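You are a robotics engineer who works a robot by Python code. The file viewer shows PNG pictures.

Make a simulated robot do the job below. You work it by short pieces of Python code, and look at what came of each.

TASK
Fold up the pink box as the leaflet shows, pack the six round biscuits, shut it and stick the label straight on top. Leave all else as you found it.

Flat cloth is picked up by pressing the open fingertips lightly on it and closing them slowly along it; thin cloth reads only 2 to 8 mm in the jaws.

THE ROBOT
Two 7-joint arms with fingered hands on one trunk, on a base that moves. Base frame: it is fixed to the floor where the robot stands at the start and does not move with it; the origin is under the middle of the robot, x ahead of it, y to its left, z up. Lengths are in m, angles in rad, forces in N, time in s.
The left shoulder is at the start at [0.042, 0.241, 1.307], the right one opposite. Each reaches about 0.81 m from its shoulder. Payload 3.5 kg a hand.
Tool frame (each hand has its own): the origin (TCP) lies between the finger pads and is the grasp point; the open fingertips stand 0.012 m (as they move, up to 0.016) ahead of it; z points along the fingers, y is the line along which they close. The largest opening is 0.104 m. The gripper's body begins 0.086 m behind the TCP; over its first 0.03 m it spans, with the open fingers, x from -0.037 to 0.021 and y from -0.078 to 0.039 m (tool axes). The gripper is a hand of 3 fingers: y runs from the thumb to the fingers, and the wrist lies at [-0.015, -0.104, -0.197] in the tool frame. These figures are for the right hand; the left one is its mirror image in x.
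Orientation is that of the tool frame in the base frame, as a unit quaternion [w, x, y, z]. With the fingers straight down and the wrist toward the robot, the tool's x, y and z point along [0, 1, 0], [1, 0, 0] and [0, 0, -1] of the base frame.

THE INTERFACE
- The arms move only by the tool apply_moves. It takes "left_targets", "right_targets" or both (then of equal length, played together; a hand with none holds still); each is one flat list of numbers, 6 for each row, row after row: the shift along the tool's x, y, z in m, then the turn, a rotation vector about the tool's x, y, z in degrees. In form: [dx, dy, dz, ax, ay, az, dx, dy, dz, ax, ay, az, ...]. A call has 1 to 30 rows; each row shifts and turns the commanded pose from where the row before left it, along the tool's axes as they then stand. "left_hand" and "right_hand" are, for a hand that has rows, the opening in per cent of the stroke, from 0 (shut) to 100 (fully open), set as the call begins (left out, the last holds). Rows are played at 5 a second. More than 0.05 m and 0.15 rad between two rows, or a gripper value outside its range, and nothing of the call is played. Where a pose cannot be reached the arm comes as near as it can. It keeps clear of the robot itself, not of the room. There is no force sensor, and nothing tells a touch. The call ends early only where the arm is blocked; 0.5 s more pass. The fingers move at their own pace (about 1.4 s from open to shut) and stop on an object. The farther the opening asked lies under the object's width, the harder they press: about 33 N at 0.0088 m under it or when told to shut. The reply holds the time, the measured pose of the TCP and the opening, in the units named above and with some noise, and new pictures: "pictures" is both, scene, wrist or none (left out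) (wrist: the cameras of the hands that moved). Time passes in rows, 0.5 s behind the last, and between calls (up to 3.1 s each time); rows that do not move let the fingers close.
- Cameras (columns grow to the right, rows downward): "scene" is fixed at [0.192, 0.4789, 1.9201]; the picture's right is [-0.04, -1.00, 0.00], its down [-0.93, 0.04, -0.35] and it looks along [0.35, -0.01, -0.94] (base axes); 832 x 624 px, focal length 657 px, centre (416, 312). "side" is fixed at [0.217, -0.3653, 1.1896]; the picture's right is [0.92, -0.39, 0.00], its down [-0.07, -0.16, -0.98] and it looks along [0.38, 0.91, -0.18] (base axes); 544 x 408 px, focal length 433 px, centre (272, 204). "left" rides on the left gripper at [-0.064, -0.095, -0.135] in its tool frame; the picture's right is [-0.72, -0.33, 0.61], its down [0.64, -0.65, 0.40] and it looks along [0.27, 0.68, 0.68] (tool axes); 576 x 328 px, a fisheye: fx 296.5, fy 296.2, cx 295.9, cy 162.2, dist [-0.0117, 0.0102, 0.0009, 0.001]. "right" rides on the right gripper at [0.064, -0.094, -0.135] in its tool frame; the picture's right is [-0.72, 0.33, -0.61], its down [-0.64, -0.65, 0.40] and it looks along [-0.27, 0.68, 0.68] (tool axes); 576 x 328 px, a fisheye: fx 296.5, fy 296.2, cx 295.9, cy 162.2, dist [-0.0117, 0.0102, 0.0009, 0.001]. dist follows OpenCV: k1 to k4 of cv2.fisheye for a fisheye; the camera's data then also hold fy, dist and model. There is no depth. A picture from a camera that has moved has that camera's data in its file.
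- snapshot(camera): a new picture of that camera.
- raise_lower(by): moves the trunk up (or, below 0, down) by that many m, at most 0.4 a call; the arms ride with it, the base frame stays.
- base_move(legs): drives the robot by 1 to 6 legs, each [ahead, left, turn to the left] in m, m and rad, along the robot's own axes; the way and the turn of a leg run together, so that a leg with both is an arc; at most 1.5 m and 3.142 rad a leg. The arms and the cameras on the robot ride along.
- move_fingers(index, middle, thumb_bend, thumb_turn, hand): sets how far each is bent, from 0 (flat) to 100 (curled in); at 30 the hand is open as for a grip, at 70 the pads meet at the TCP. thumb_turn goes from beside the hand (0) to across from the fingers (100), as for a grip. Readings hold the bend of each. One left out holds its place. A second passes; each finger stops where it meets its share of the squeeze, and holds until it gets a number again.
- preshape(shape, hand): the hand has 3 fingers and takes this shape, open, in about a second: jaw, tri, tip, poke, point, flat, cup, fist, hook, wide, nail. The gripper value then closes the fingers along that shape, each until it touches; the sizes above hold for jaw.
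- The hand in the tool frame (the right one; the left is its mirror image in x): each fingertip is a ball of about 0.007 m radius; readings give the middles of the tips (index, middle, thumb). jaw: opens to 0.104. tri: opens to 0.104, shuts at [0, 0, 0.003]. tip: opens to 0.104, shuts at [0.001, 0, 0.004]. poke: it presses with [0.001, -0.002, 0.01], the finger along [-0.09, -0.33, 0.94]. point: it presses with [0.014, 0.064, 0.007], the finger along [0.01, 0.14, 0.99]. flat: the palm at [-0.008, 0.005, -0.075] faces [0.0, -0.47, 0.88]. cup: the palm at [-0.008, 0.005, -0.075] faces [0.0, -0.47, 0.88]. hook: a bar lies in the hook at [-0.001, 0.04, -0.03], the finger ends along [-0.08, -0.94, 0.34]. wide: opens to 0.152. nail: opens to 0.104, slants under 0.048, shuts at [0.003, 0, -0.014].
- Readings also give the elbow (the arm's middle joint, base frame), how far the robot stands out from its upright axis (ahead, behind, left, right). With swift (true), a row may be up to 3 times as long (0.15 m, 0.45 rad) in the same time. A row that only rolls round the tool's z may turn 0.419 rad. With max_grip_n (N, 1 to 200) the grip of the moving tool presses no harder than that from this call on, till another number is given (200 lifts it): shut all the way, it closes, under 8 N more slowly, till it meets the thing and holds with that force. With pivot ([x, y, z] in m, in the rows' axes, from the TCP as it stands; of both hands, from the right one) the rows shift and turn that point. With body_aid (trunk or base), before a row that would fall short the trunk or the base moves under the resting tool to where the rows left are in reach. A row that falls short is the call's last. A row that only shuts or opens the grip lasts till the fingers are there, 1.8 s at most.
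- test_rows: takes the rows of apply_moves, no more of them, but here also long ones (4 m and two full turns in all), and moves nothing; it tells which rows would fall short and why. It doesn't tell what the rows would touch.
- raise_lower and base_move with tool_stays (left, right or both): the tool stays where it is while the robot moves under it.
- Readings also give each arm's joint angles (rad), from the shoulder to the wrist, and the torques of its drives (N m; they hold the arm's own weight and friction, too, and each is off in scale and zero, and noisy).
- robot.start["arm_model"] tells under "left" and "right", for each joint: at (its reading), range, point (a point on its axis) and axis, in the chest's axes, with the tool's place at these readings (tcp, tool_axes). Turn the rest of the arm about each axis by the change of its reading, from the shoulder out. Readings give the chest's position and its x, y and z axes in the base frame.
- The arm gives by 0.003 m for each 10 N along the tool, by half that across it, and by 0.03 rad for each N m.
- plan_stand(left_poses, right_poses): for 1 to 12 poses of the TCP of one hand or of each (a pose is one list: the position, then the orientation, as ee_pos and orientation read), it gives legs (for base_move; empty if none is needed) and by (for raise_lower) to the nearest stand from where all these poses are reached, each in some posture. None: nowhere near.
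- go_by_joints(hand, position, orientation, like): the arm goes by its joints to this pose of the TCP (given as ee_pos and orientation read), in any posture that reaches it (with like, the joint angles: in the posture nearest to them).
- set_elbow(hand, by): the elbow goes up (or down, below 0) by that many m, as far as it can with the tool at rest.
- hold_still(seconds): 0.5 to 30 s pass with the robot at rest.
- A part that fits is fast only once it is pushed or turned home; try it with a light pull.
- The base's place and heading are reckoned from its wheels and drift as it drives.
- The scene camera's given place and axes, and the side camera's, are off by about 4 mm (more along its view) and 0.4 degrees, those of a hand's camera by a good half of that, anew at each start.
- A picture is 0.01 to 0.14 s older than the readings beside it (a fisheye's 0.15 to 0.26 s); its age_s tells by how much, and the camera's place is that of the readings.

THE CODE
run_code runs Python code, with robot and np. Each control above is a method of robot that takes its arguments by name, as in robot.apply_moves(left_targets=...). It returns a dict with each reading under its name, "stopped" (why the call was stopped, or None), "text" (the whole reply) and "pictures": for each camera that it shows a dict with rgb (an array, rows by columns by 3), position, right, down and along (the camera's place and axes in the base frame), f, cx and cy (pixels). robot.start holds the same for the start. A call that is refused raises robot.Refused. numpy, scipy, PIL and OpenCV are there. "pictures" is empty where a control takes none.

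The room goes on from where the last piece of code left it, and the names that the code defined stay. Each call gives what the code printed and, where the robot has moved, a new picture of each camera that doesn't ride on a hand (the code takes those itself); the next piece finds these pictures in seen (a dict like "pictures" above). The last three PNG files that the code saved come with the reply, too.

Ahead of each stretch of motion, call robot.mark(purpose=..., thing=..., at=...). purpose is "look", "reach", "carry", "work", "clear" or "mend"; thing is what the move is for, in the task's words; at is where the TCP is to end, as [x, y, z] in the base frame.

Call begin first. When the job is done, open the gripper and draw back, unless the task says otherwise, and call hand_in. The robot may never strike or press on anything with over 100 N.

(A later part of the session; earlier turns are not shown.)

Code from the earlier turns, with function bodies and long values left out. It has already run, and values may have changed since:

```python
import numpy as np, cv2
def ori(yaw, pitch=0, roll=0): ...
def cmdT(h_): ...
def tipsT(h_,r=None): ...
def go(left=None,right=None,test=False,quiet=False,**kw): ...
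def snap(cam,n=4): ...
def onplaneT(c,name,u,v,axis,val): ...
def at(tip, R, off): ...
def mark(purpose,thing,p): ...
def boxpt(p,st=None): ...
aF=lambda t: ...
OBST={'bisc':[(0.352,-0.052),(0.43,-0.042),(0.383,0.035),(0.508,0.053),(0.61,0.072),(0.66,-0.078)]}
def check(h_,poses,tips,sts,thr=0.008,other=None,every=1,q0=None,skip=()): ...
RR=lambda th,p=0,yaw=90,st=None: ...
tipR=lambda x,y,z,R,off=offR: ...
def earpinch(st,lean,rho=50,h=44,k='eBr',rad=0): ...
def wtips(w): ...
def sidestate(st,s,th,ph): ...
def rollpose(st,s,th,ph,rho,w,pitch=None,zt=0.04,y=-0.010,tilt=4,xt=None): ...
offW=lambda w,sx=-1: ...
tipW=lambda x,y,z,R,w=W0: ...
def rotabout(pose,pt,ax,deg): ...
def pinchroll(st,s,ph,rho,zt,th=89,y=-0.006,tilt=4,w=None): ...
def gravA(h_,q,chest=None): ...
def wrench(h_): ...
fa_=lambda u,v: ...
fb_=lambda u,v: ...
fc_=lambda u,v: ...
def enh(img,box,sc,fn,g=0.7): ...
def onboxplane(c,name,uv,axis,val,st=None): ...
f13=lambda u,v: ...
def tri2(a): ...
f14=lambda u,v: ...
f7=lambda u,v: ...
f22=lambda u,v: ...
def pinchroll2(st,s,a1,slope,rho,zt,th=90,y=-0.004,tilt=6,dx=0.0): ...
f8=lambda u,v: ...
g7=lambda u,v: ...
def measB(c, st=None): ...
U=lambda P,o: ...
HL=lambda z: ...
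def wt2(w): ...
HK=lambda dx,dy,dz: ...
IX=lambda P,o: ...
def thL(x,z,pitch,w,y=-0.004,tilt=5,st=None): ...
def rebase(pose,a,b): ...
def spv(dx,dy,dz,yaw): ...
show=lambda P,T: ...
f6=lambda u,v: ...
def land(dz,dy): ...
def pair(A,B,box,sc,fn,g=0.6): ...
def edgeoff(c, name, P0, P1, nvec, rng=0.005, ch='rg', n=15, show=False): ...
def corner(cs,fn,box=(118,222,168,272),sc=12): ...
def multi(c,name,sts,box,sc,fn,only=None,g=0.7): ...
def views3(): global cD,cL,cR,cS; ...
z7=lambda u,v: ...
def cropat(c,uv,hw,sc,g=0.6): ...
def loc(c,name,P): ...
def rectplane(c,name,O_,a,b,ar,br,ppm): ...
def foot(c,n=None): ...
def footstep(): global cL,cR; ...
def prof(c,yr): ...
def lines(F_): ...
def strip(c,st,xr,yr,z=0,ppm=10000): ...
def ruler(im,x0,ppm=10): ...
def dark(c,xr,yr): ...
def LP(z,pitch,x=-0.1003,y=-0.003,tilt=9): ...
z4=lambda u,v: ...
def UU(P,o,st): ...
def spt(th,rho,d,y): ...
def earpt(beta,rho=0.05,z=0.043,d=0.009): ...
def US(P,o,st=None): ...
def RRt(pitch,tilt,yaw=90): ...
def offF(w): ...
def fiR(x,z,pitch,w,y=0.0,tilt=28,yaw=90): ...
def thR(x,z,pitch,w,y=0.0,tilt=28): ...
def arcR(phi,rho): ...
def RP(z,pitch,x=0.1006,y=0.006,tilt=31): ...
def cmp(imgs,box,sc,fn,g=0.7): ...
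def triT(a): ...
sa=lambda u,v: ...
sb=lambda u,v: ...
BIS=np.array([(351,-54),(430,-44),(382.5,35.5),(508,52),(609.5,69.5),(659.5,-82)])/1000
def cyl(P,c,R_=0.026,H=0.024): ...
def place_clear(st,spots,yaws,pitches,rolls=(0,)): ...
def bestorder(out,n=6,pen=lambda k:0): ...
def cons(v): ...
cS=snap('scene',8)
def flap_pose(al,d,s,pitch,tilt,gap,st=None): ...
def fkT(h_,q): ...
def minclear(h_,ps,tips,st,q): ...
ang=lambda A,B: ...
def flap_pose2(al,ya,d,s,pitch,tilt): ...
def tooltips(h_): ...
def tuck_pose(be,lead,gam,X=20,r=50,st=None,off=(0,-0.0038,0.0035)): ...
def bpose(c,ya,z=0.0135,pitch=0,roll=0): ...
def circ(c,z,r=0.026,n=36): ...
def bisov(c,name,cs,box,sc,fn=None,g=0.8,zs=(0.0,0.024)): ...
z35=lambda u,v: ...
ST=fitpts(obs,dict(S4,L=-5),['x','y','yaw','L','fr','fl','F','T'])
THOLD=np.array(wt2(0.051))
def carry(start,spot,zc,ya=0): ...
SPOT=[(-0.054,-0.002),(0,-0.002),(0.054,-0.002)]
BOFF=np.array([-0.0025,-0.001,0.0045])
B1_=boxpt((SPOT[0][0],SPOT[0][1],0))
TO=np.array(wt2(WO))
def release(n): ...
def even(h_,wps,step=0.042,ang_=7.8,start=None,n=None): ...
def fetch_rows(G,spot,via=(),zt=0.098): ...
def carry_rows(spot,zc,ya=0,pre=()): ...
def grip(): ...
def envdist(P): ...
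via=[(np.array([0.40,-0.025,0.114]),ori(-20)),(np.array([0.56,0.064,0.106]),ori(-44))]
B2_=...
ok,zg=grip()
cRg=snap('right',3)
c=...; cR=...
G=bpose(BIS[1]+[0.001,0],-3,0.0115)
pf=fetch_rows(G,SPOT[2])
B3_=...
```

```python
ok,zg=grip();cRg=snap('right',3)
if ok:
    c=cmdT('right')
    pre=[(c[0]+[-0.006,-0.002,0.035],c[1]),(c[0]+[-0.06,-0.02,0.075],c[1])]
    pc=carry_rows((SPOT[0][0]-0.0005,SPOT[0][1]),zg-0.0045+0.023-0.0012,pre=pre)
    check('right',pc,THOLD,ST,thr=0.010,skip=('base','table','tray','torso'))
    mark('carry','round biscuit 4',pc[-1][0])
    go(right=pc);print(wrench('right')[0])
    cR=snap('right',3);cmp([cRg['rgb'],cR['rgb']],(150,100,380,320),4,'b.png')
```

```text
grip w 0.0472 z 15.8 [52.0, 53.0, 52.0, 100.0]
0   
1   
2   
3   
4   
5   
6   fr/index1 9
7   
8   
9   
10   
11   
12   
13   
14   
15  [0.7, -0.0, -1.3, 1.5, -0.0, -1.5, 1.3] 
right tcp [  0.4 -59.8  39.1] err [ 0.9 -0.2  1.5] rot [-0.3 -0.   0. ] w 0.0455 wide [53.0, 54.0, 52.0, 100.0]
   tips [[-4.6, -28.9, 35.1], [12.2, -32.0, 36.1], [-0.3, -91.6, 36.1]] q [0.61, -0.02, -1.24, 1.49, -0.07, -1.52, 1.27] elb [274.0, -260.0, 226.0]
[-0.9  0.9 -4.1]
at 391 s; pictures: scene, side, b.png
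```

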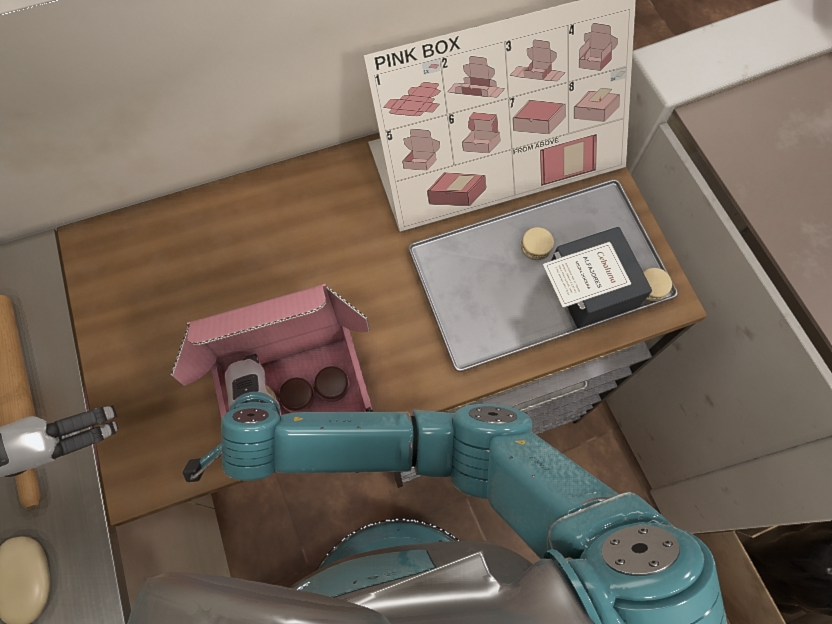

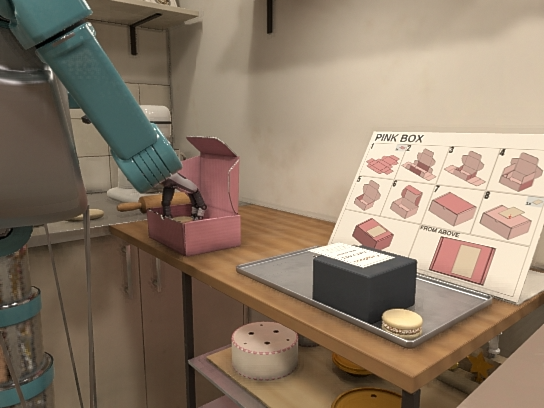

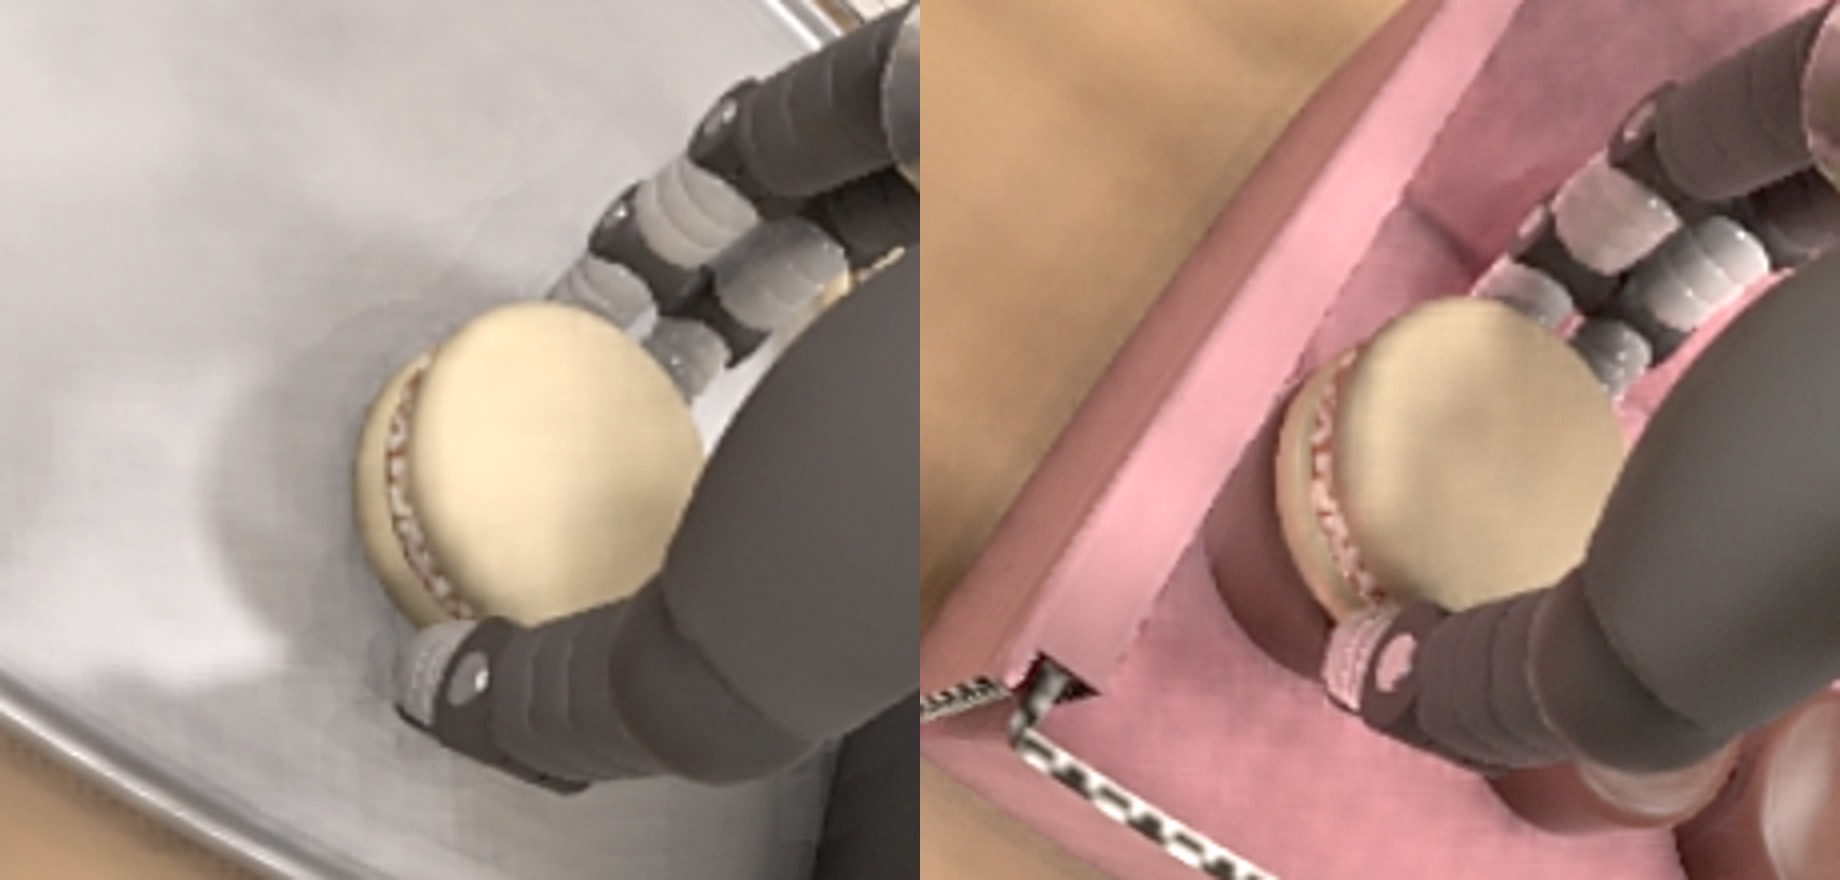

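```python
OBST['bisc']=[tuple(BIS[5])]
BIS[3]+=[0.001,-0.0005]
G=bpose(BIS[3],-52,0.0115)
via=[(np.array([0.37,-0.03,0.10]),ori(-22)),(np.array([0.475,0.042,0.09]),ori(-47))]
pf=fetch_rows(G,SPOT[0],via)
check('right',pf,TO,ST,thr=0.02,skip=('base','table','tray','torso'))
r_=go(right=pf,test=True)
if 'every row' in r_['text'] and release(4):
    mark('reach','round biscuit 5',G[0])
    go(right=pf)
    views3()
    a=bisov(cR,'right',[BIS[3]],(120,80,420,328),3);b=bisov(cS,'scene',[B1_+[0,0,0.023],B2_,B3_],(160,255,410,465),3.5)
    a.save('b.png');b.save('c.png')
```

```text
0   L/index1 16
1   F/thumb3 19
2   F/thumb3 17
3   F/thumb3 19
4   Or/middle3 15, Rr/middle3 15, Ir/middle3 15
5   fr/index1 13
6   
7   
8   
9   
10   
11   
12   
13   
14   
15   
16   
17  [0.7, 0.8, -0.9, 1.2, 0.3, -1.2, 1.5] 
every row is in reach
right fingertips at the last pose, as now bent (base frame): [[0.709, 0.245, 0.925], [0.698, 0.232, 0.925], [0.655, 0.276, 0.926]]
released w 0.0655 [45.0, 45.0, 45.0, 100.0]
right tcp [505.7  53.9  17.5] err [-2.5 -0.1  1.5] rot [ 0.   0.  -0.1] w 0.066 wide [45.0, 45.0, 45.0, 100.0]
   tips [[533.3, 84.0, 14.2], [544.5, 69.8, 12.9], [473.6, 28.3, 14.1]] q [0.59, 0.71, -0.72, 1.25, 0.25, -1.21, 1.36] elb [485.0, -292.0, 275.0]
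at 397 s; pictures: scene, side, b.png, c.png
```

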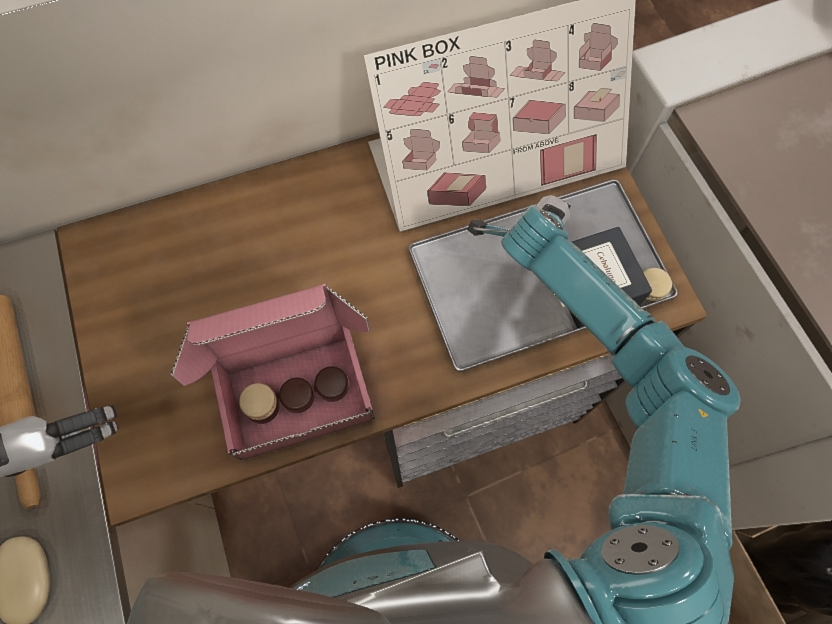

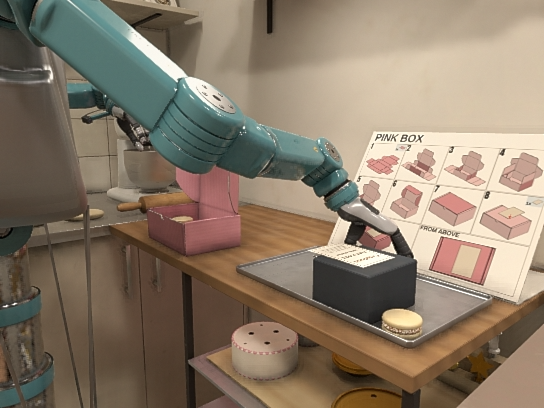

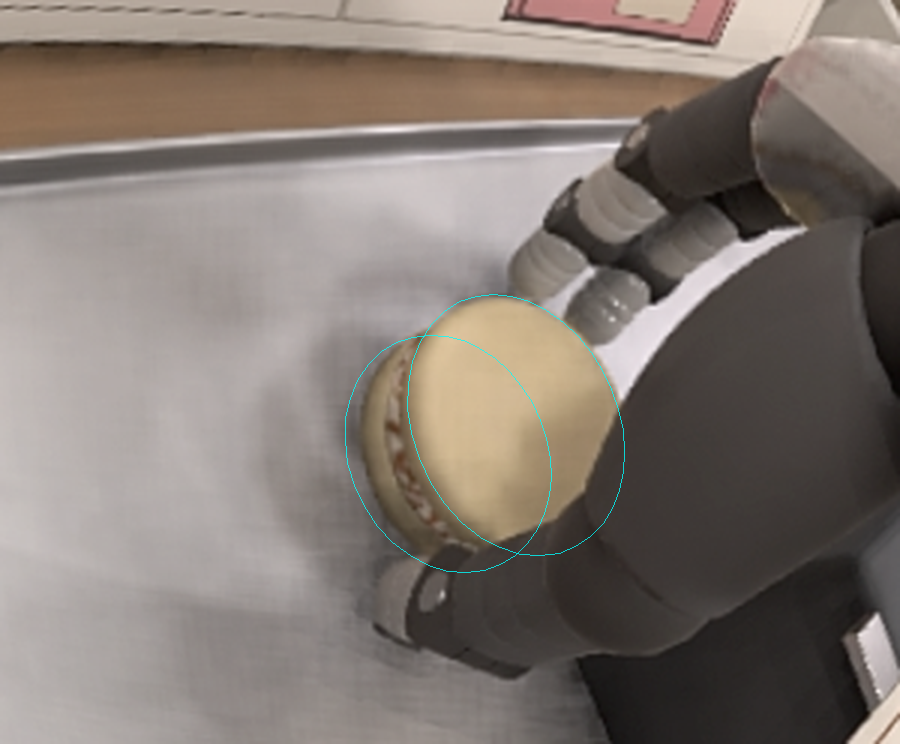

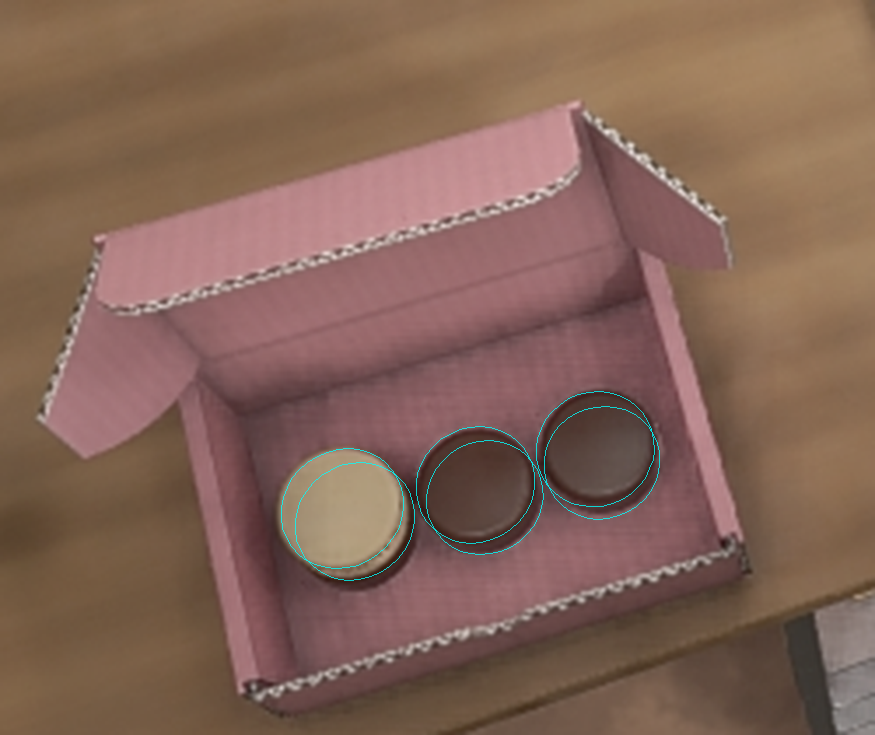

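```python
ok,zg=grip();cRg=snap('right',3)
if ok:
    c=cmdT('right')
    pre=[(c[0]+[-0.004,0.002,0.035],c[1]),(np.array([0.455,0.04,0.088]),ori(-44)),(np.array([0.36,-0.035,0.104]),ori(-20))]
    pc=carry_rows((0.0003,SPOT[1][1]),zg-0.0045+0.023-0.0018,pre=pre)
    check('right',pc,THOLD,ST,thr=0.012,skip=('base','table','tray','torso'))
    mark('carry','round biscuit 5',pc[-1][0])
    go(right=pc);print(wrench('right')[0])
    cR=snap('right',3);cmp([cRg['rgb'],cR['rgb']],(150,100,380,320),4,'b.png')
cS=snap('scene',8);cD=snap('side',8)
bisov(cS,'scene',[BIS[5]],(620,245,700,325),12,'a.png',zs=(0,0.026));bisov(cD,'side',[BIS[5]],(360,290,450,355),14,'c.png',zs=(0,0.026))
```

```text
grip w 0.0464 z 17.2 [53.0, 53.0, 51.0, 100.0]
0   
1   
2   
3   
4   
5   
6   
7   
8   
9   
10   
11   
12   
13   
14   
15   
16   
17  [0.6, 0.2, -1.2, 1.7, -0.1, -1.5, 1.2] 
right tcp [ 54.3 -62.6  40.4] err [ 0.  -0.8  2. ] rot [-0.1  0.1  0. ] w 0.0455 wide [54.0, 54.0, 52.0, 100.0]
   tips [[49.7, -35.0, 36.9], [66.0, -33.5, 36.6], [52.3, -95.8, 37.0]] q [0.57, 0.15, -1.2, 1.68, -0.05, -1.53, 1.24] elb [321.0, -274.0, 215.0]
[-0.4  0.3 -0.7]
at 402 s; pictures: scene, side, b.png, a.png, c.png
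```

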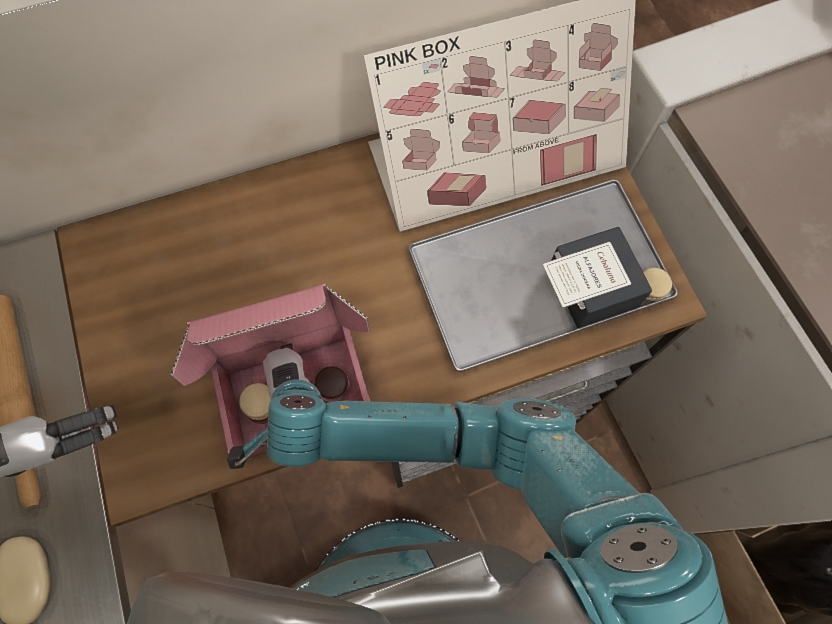

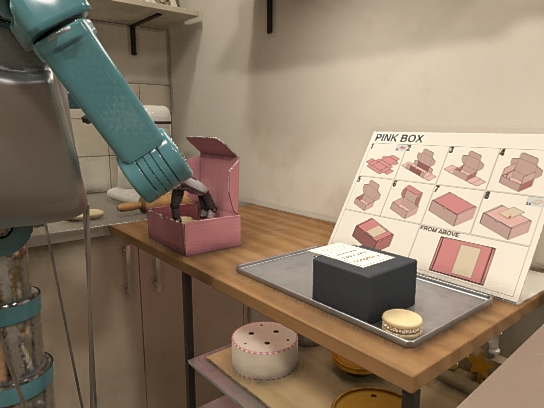

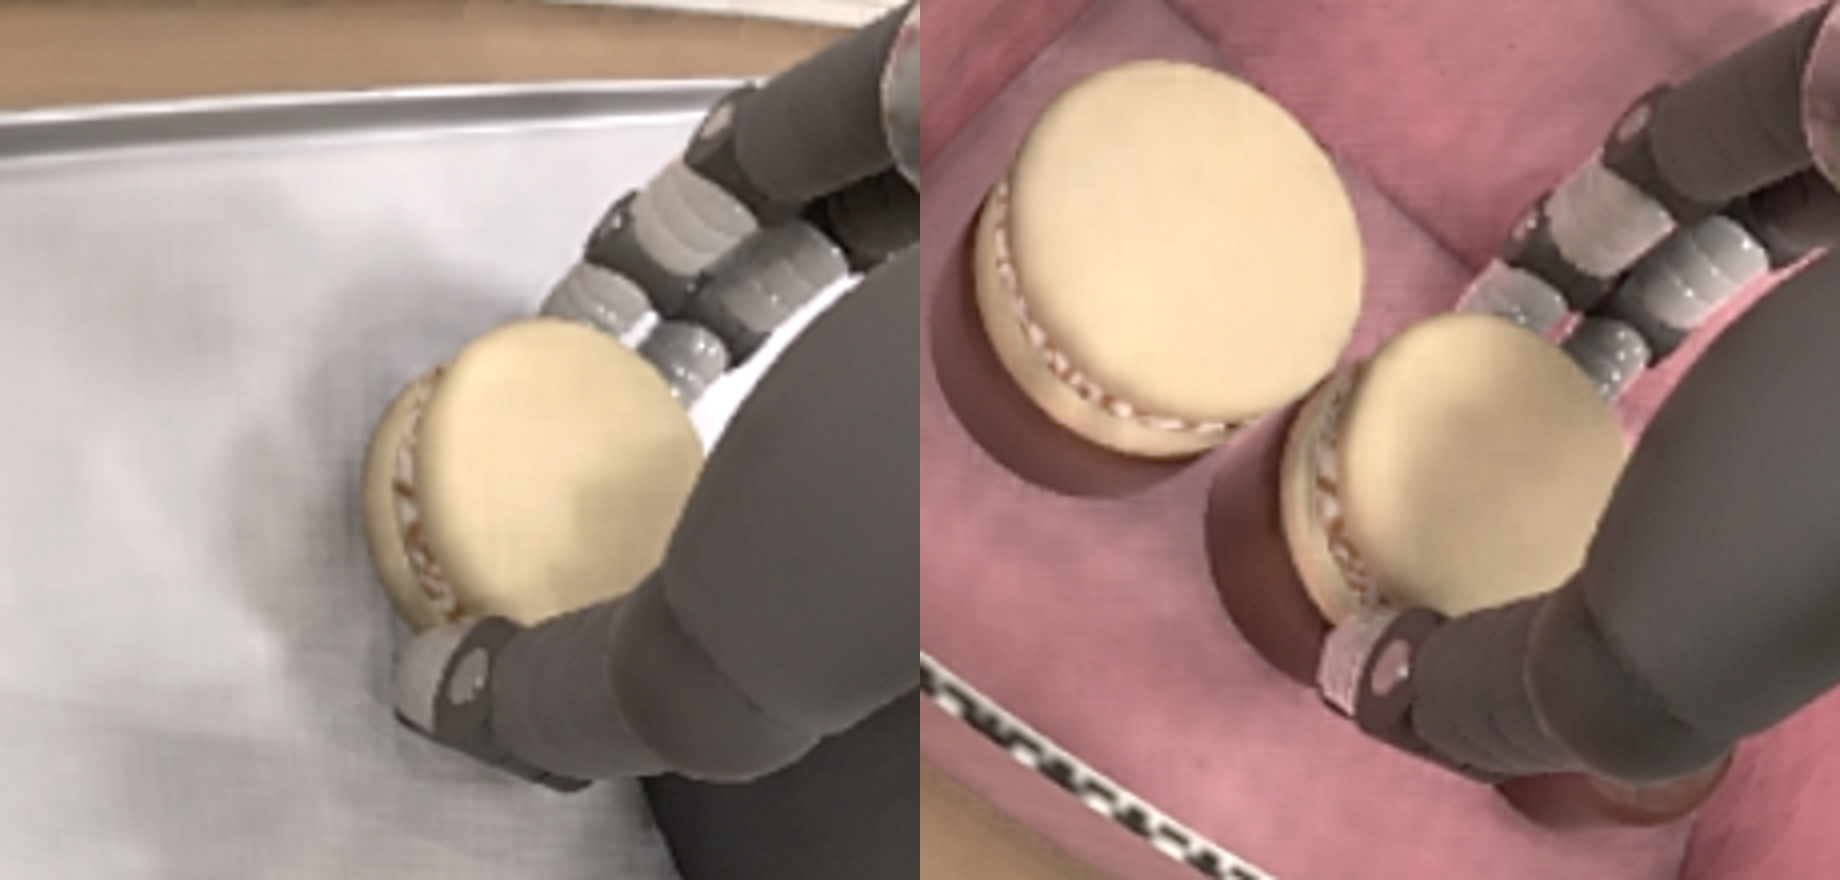

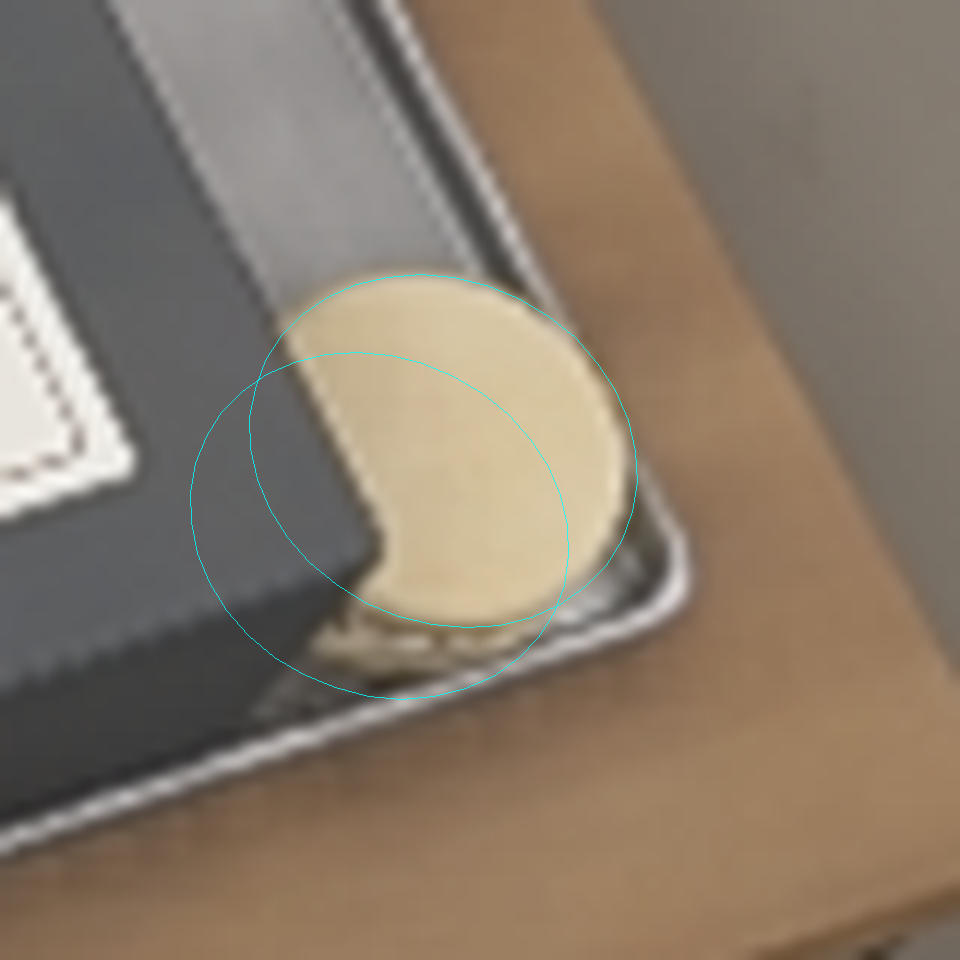

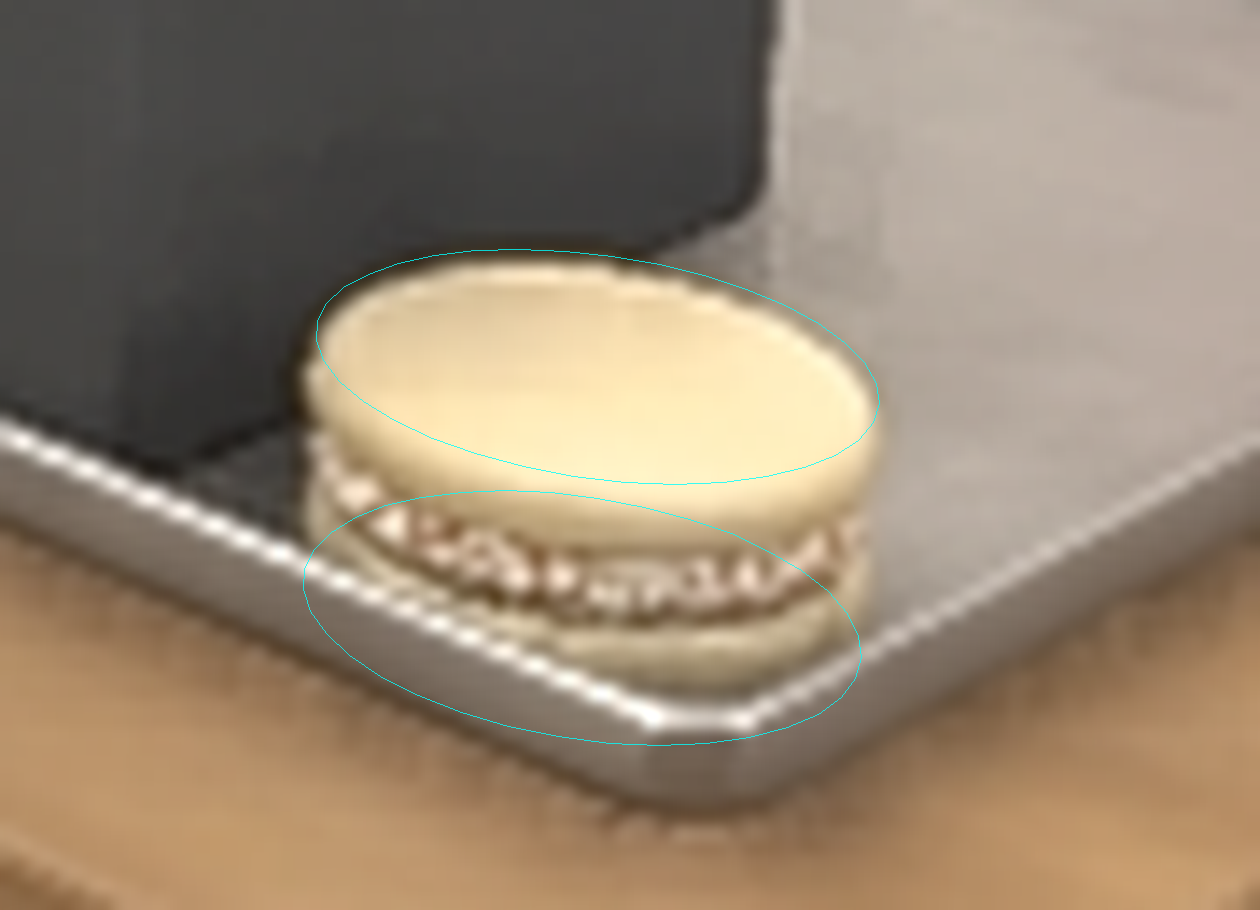

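```python
s12=lambda u,v:(620+u/12-.5,245+v/12-.5);d14=lambda u,v:(360+u/14-.5,290+v/14-.5)
print(triT([(cS,'scene',s12(678,595)),(cD,'side',d14(700,719))]))
for z in (0.008,0.010,0.012):
    print(z,'front rim',[(onplaneT(cS,'scene',*s12(*p),2,z)*1000).round(1)[:2] for p in ((30,830),(300,737),(580,640))],[(onplaneT(cD,'side',*d14(*p),2,z)*1000).round(1)[:2] for p in ((15,435),(330,575),(640,712))])
    print(z,'right rim',[(onplaneT(cS,'scene',*s12(*p),2,z)*1000).round(1)[:2] for p in ((390,10),(510,235),(660,510))],[(onplaneT(cD,'side',*d14(*p),2,z)*1000).round(1)[:2] for p in ((770,708),(1000,580),(1240,447))])
```

```text
(array([ 688.6, -107.4,    9.3]), [0.1, 0.1])
0.008 front rim [array([ 590.6, -108.7]), array([ 631.1, -108.7]), array([ 673.5, -108.7])] [array([ 610.4, -107.2]), array([ 648.8, -107.7]), array([ 683. , -108.1])]
0.008 right rim [array([692.4, -13.9]), array([692.4, -50.9]), array([692.7, -95.1])] [array([690.2, -98.3]), array([690.1, -59.2]), array([690. , -14.6])]
0.01 front rim [array([ 589.8, -109.2]), array([ 630.2, -109.2]), array([ 672.5, -109.2])] [array([ 613.1, -110.6]), array([ 651.2, -111.1]), array([ 685.2, -111.5])]
0.01 right rim [array([691.4, -14.6]), array([691.3, -51.5]), array([691.7, -95.6])] [array([ 692.2, -101.7]), array([692.1, -62.9]), array([692.1, -18.7])]
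0.012 front rim [array([ 588.9, -109.7]), array([ 629.2, -109.7]), array([ 671.4, -109.7])] [array([ 615.7, -114. ]), array([ 653.5, -114.5]), array([ 687.3, -114.8])]
0.012 right rim [array([690.3, -15.3]), array([690.2, -52.1]), array([690.6, -96.1])] [array([ 694.3, -105.2]), array([694.2, -66.7]), array([694.2, -22.8])]
at 402 s; pictures: none, as the robot has not moved
```

```python
OBST['bisc']=[]
BIS[5]=[0.6598,-0.0820]
G=bpose(BIS[5],-14,0.0180)
via=[(np.array([0.42,-0.10,0.116]),ori(-8)),(np.array([0.62,-0.088,0.114]),ori(-13)),(np.array([0.655,-0.081,0.092]),ori(-14))]
def fetch_rows2(G,spot,via):
    c=cmdT('right');R1=c[1];x=spot[0];q=lambda x,y,z,R:at(boxpt((x,y,z)),R,BOFF)
    w=[q(x,spot[1]-0.002,0.070,R1),q(x+0.008,spot[1]-0.012,0.093,R1),q(0.5*(x+0.09),-0.034,0.099,R1),q(0.105,-0.054,0.10,R1),q(0.180,-0.052,0.102,R1)]+list(via)+[(G[0]+[0,0,0.026],G[1])]
    return even('right',w)+[(G[0]+[0,0,0.009],G[1]),(G[0]+[0,0,0.002],G[1]),G]
pf=fetch_rows2(G,SPOT[1],via)
check('right',pf,TO,ST,thr=0.02,skip=('base','table','torso'))
r_=go(right=pf,test=True)
```

```text
0   B/index2 19, L/index1 15
1   F/thumb3 19
2   F/thumb3 19
3   Or/middle3 16, Rr/middle3 17, Ir/middle3 18
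4   fr/index1 15
5   
6   
7   
8   
9   
10   
11   
12   
13   
14   
15   
16   
17   disp/thumb2 19
18   tray/middle3 7, disp/thumb1 14
19   tray/middle3 0, disp/thumb1 12
20  [0.2, 1.4, -0.8, 1.3, 1.2, -0.3, 0.4] tray/middle3 -2, disp/thumb1 12
every row is in reach
right fingertips at the last pose, as now bent (base frame): [[0.623, 0.083, 0.932], [0.625, 0.066, 0.932], [0.562, 0.074, 0.933]]
at 402 s; pictures: scene, side
```

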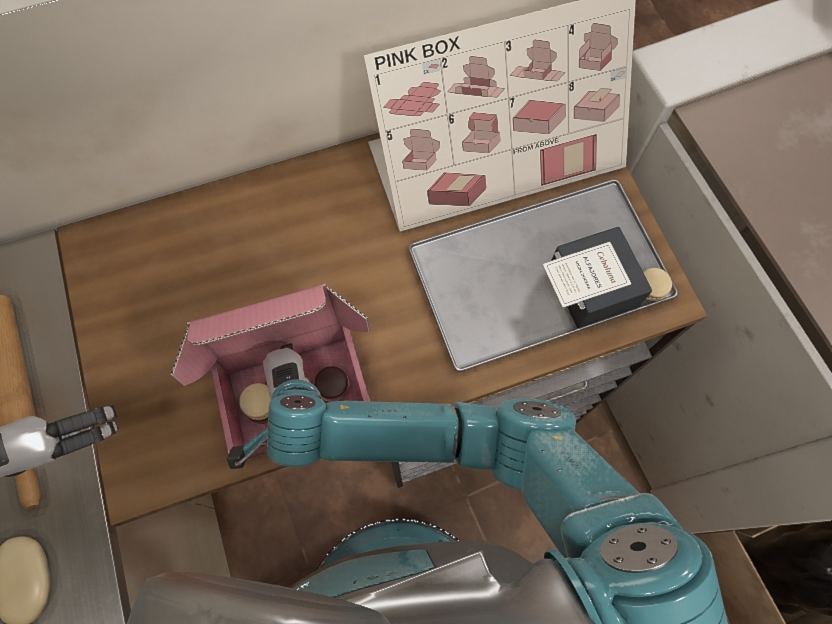

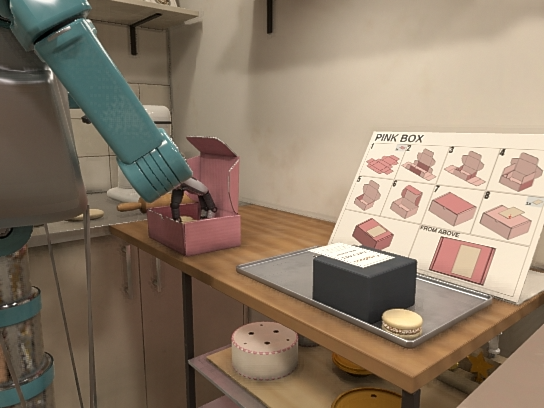

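```python
if release(5):
    mark('reach','round biscuit 6',G[0])
    go(right=pf);print(wrench('right')[0])
    views3()
    a=bisov(cR,'right',[BIS[5]],(120,80,420,328),3,zs=(0.002,0.026));b=bisov(cS,'scene',[B1_+[0,0,0.023],B2_+[0,0,0.023],B3_],(160,255,410,465),3.5)
    a.save('b.png');b.save('c.png');bisov(cD,'side',[BIS[5]],(350,260,470,360),9,'a.png',zs=(0,0.026))
```

```text
released w 0.0644 [45.0, 45.0, 46.0, 99.0]
right tcp [657.2 -79.9  22.4] err [-0.4  0.5 -0.1] rot [0.1 0.3 0.3] w 0.0644 wide [45.0, 45.0, 45.0, 100.0]
   tips [[659.4, -39.7, 19.1], [677.1, -43.1, 18.4], [647.6, -120.1, 19.7]] q [0.16, 1.34, -0.73, 1.32, 1.22, -0.31, 0.33] elb [597.0, -403.0, 385.0]
[ 0.6  2.  -3. ]
at 408 s; pictures: scene, side, b.png, c.png, a.png
```

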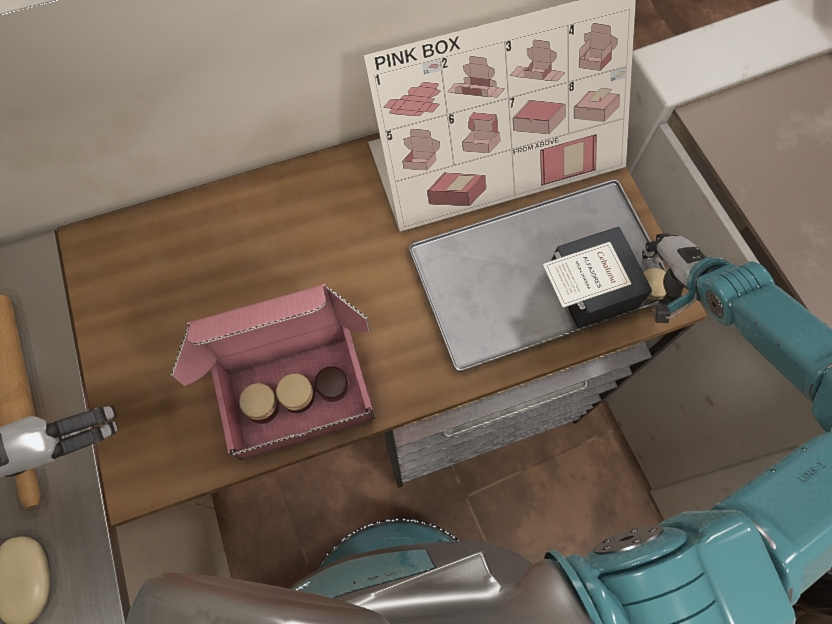

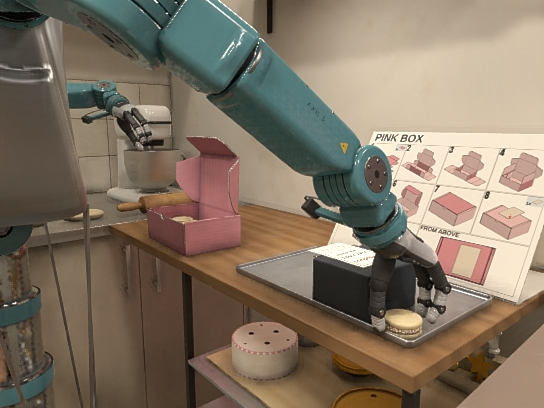

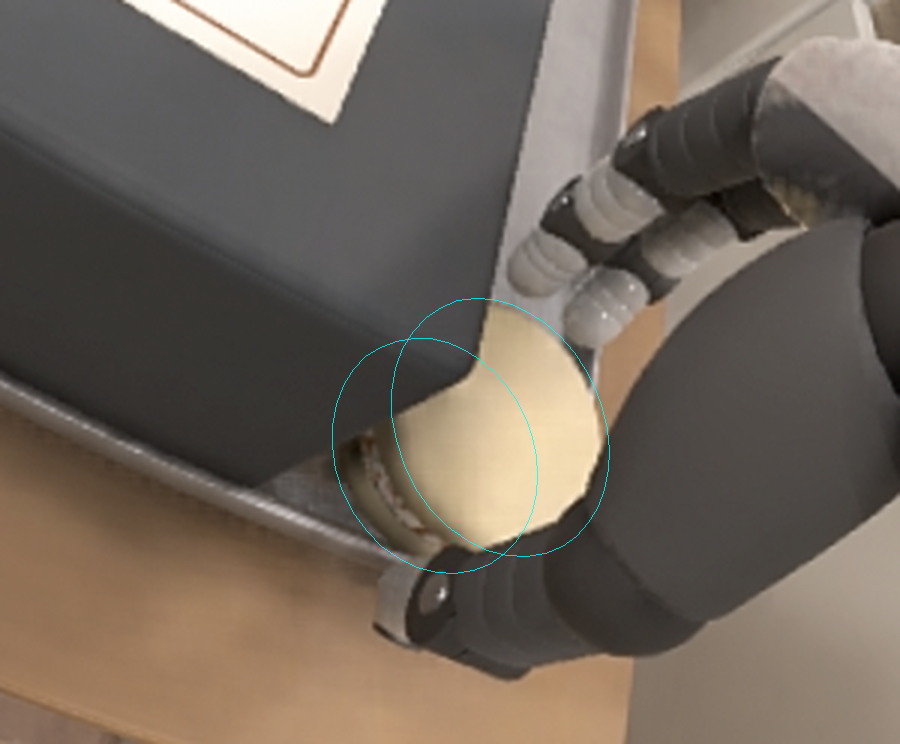

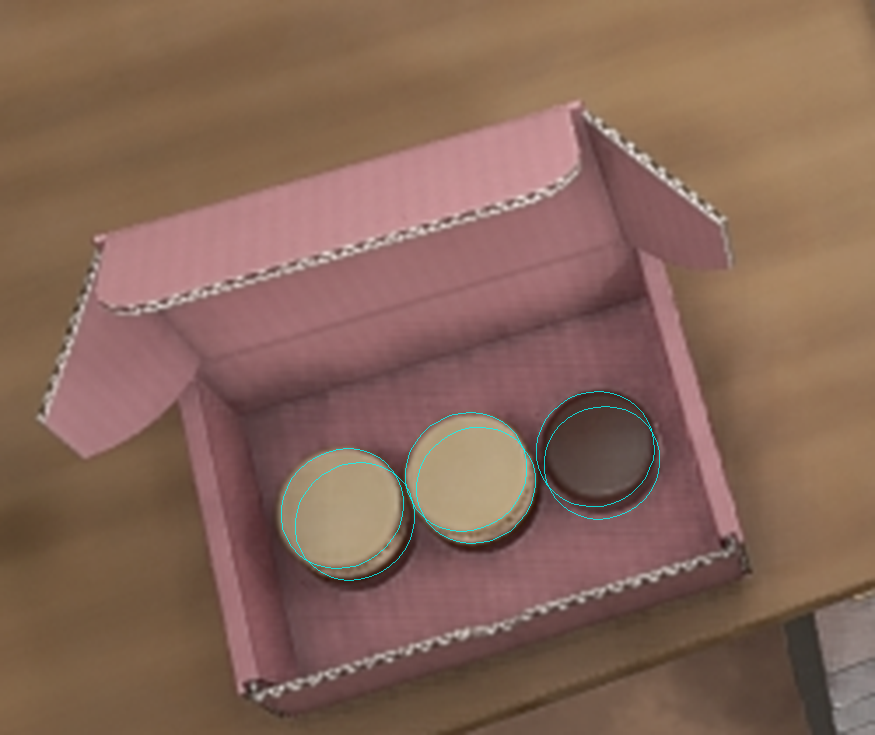

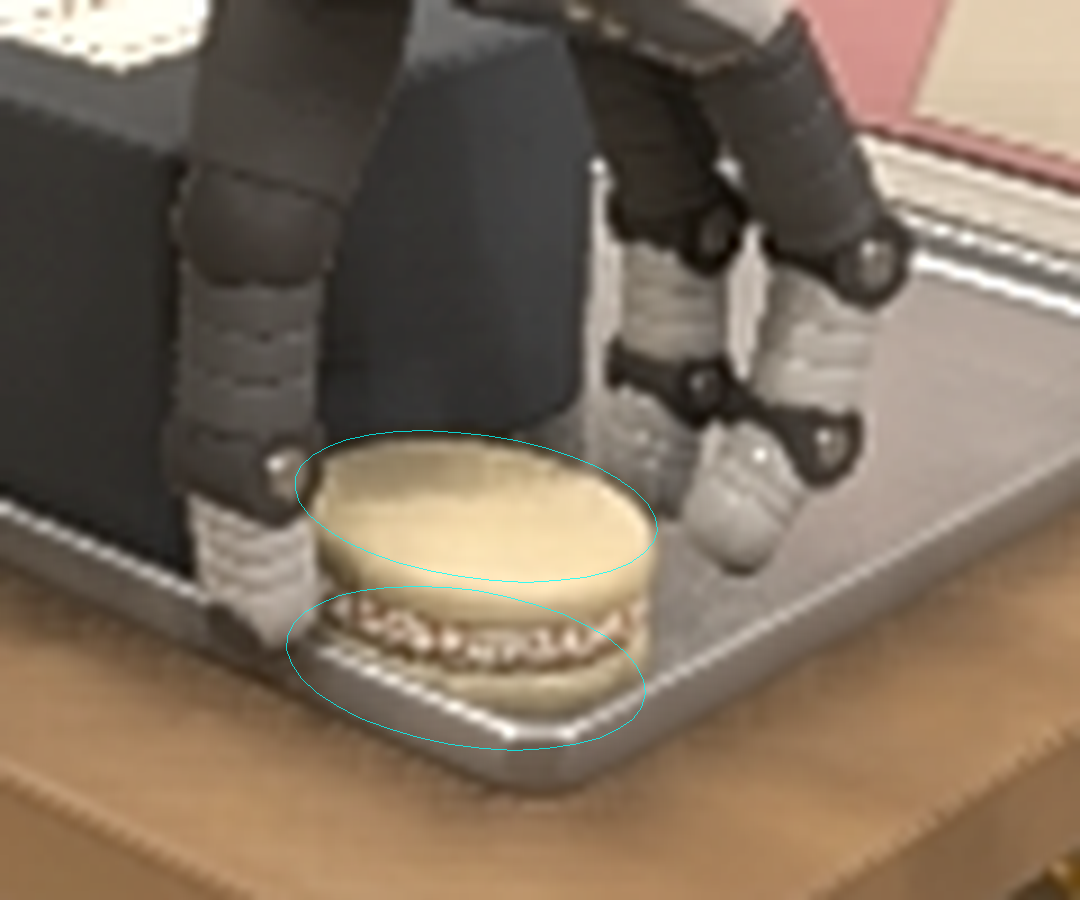

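```python
ok,zg=grip();cRg=snap('right',3);print((tipsT('right')*1000).round(1))
if ok:
    c=cmdT('right')
    mark('carry','round biscuit 6',boxpt((SPOT[2][0],SPOT[2][1],0.045)))
    go(right=[(c[0]+[0,0.001,0.006],c[1]),(c[0]+[0,0.002,0.020],c[1])])
    cR=snap('right',3);cD=snap('side',3);cmp([cRg['rgb'],cR['rgb']],(150,100,380,320),4,'b.png');enh(cD['rgb'],(350,250,470,360),8,'a.png')
```

```text
grip w 0.0463 z 22.7 [53.0, 53.0, 52.0, 100.0]
[[ 658.6  -49.7   18.8]
 [ 674.6  -53.6   18.9]
 [ 649.4 -112.2   19.7]]
right tcp [658.2 -77.4  43.4] err [0.6 1.  0.9] rot [0.  0.2 0.3] w 0.0445 wide [53.0, 54.0, 52.0, 100.0]
   tips [[659.3, -47.7, 38.8], [675.0, -53.0, 39.4], [650.1, -108.4, 40.9]] q [0.16, 1.39, -0.72, 1.37, 1.22, -0.34, 0.37] elb [600.0, -408.0, 401.0]
at 410 s; pictures: scene, side, b.png, a.png
```

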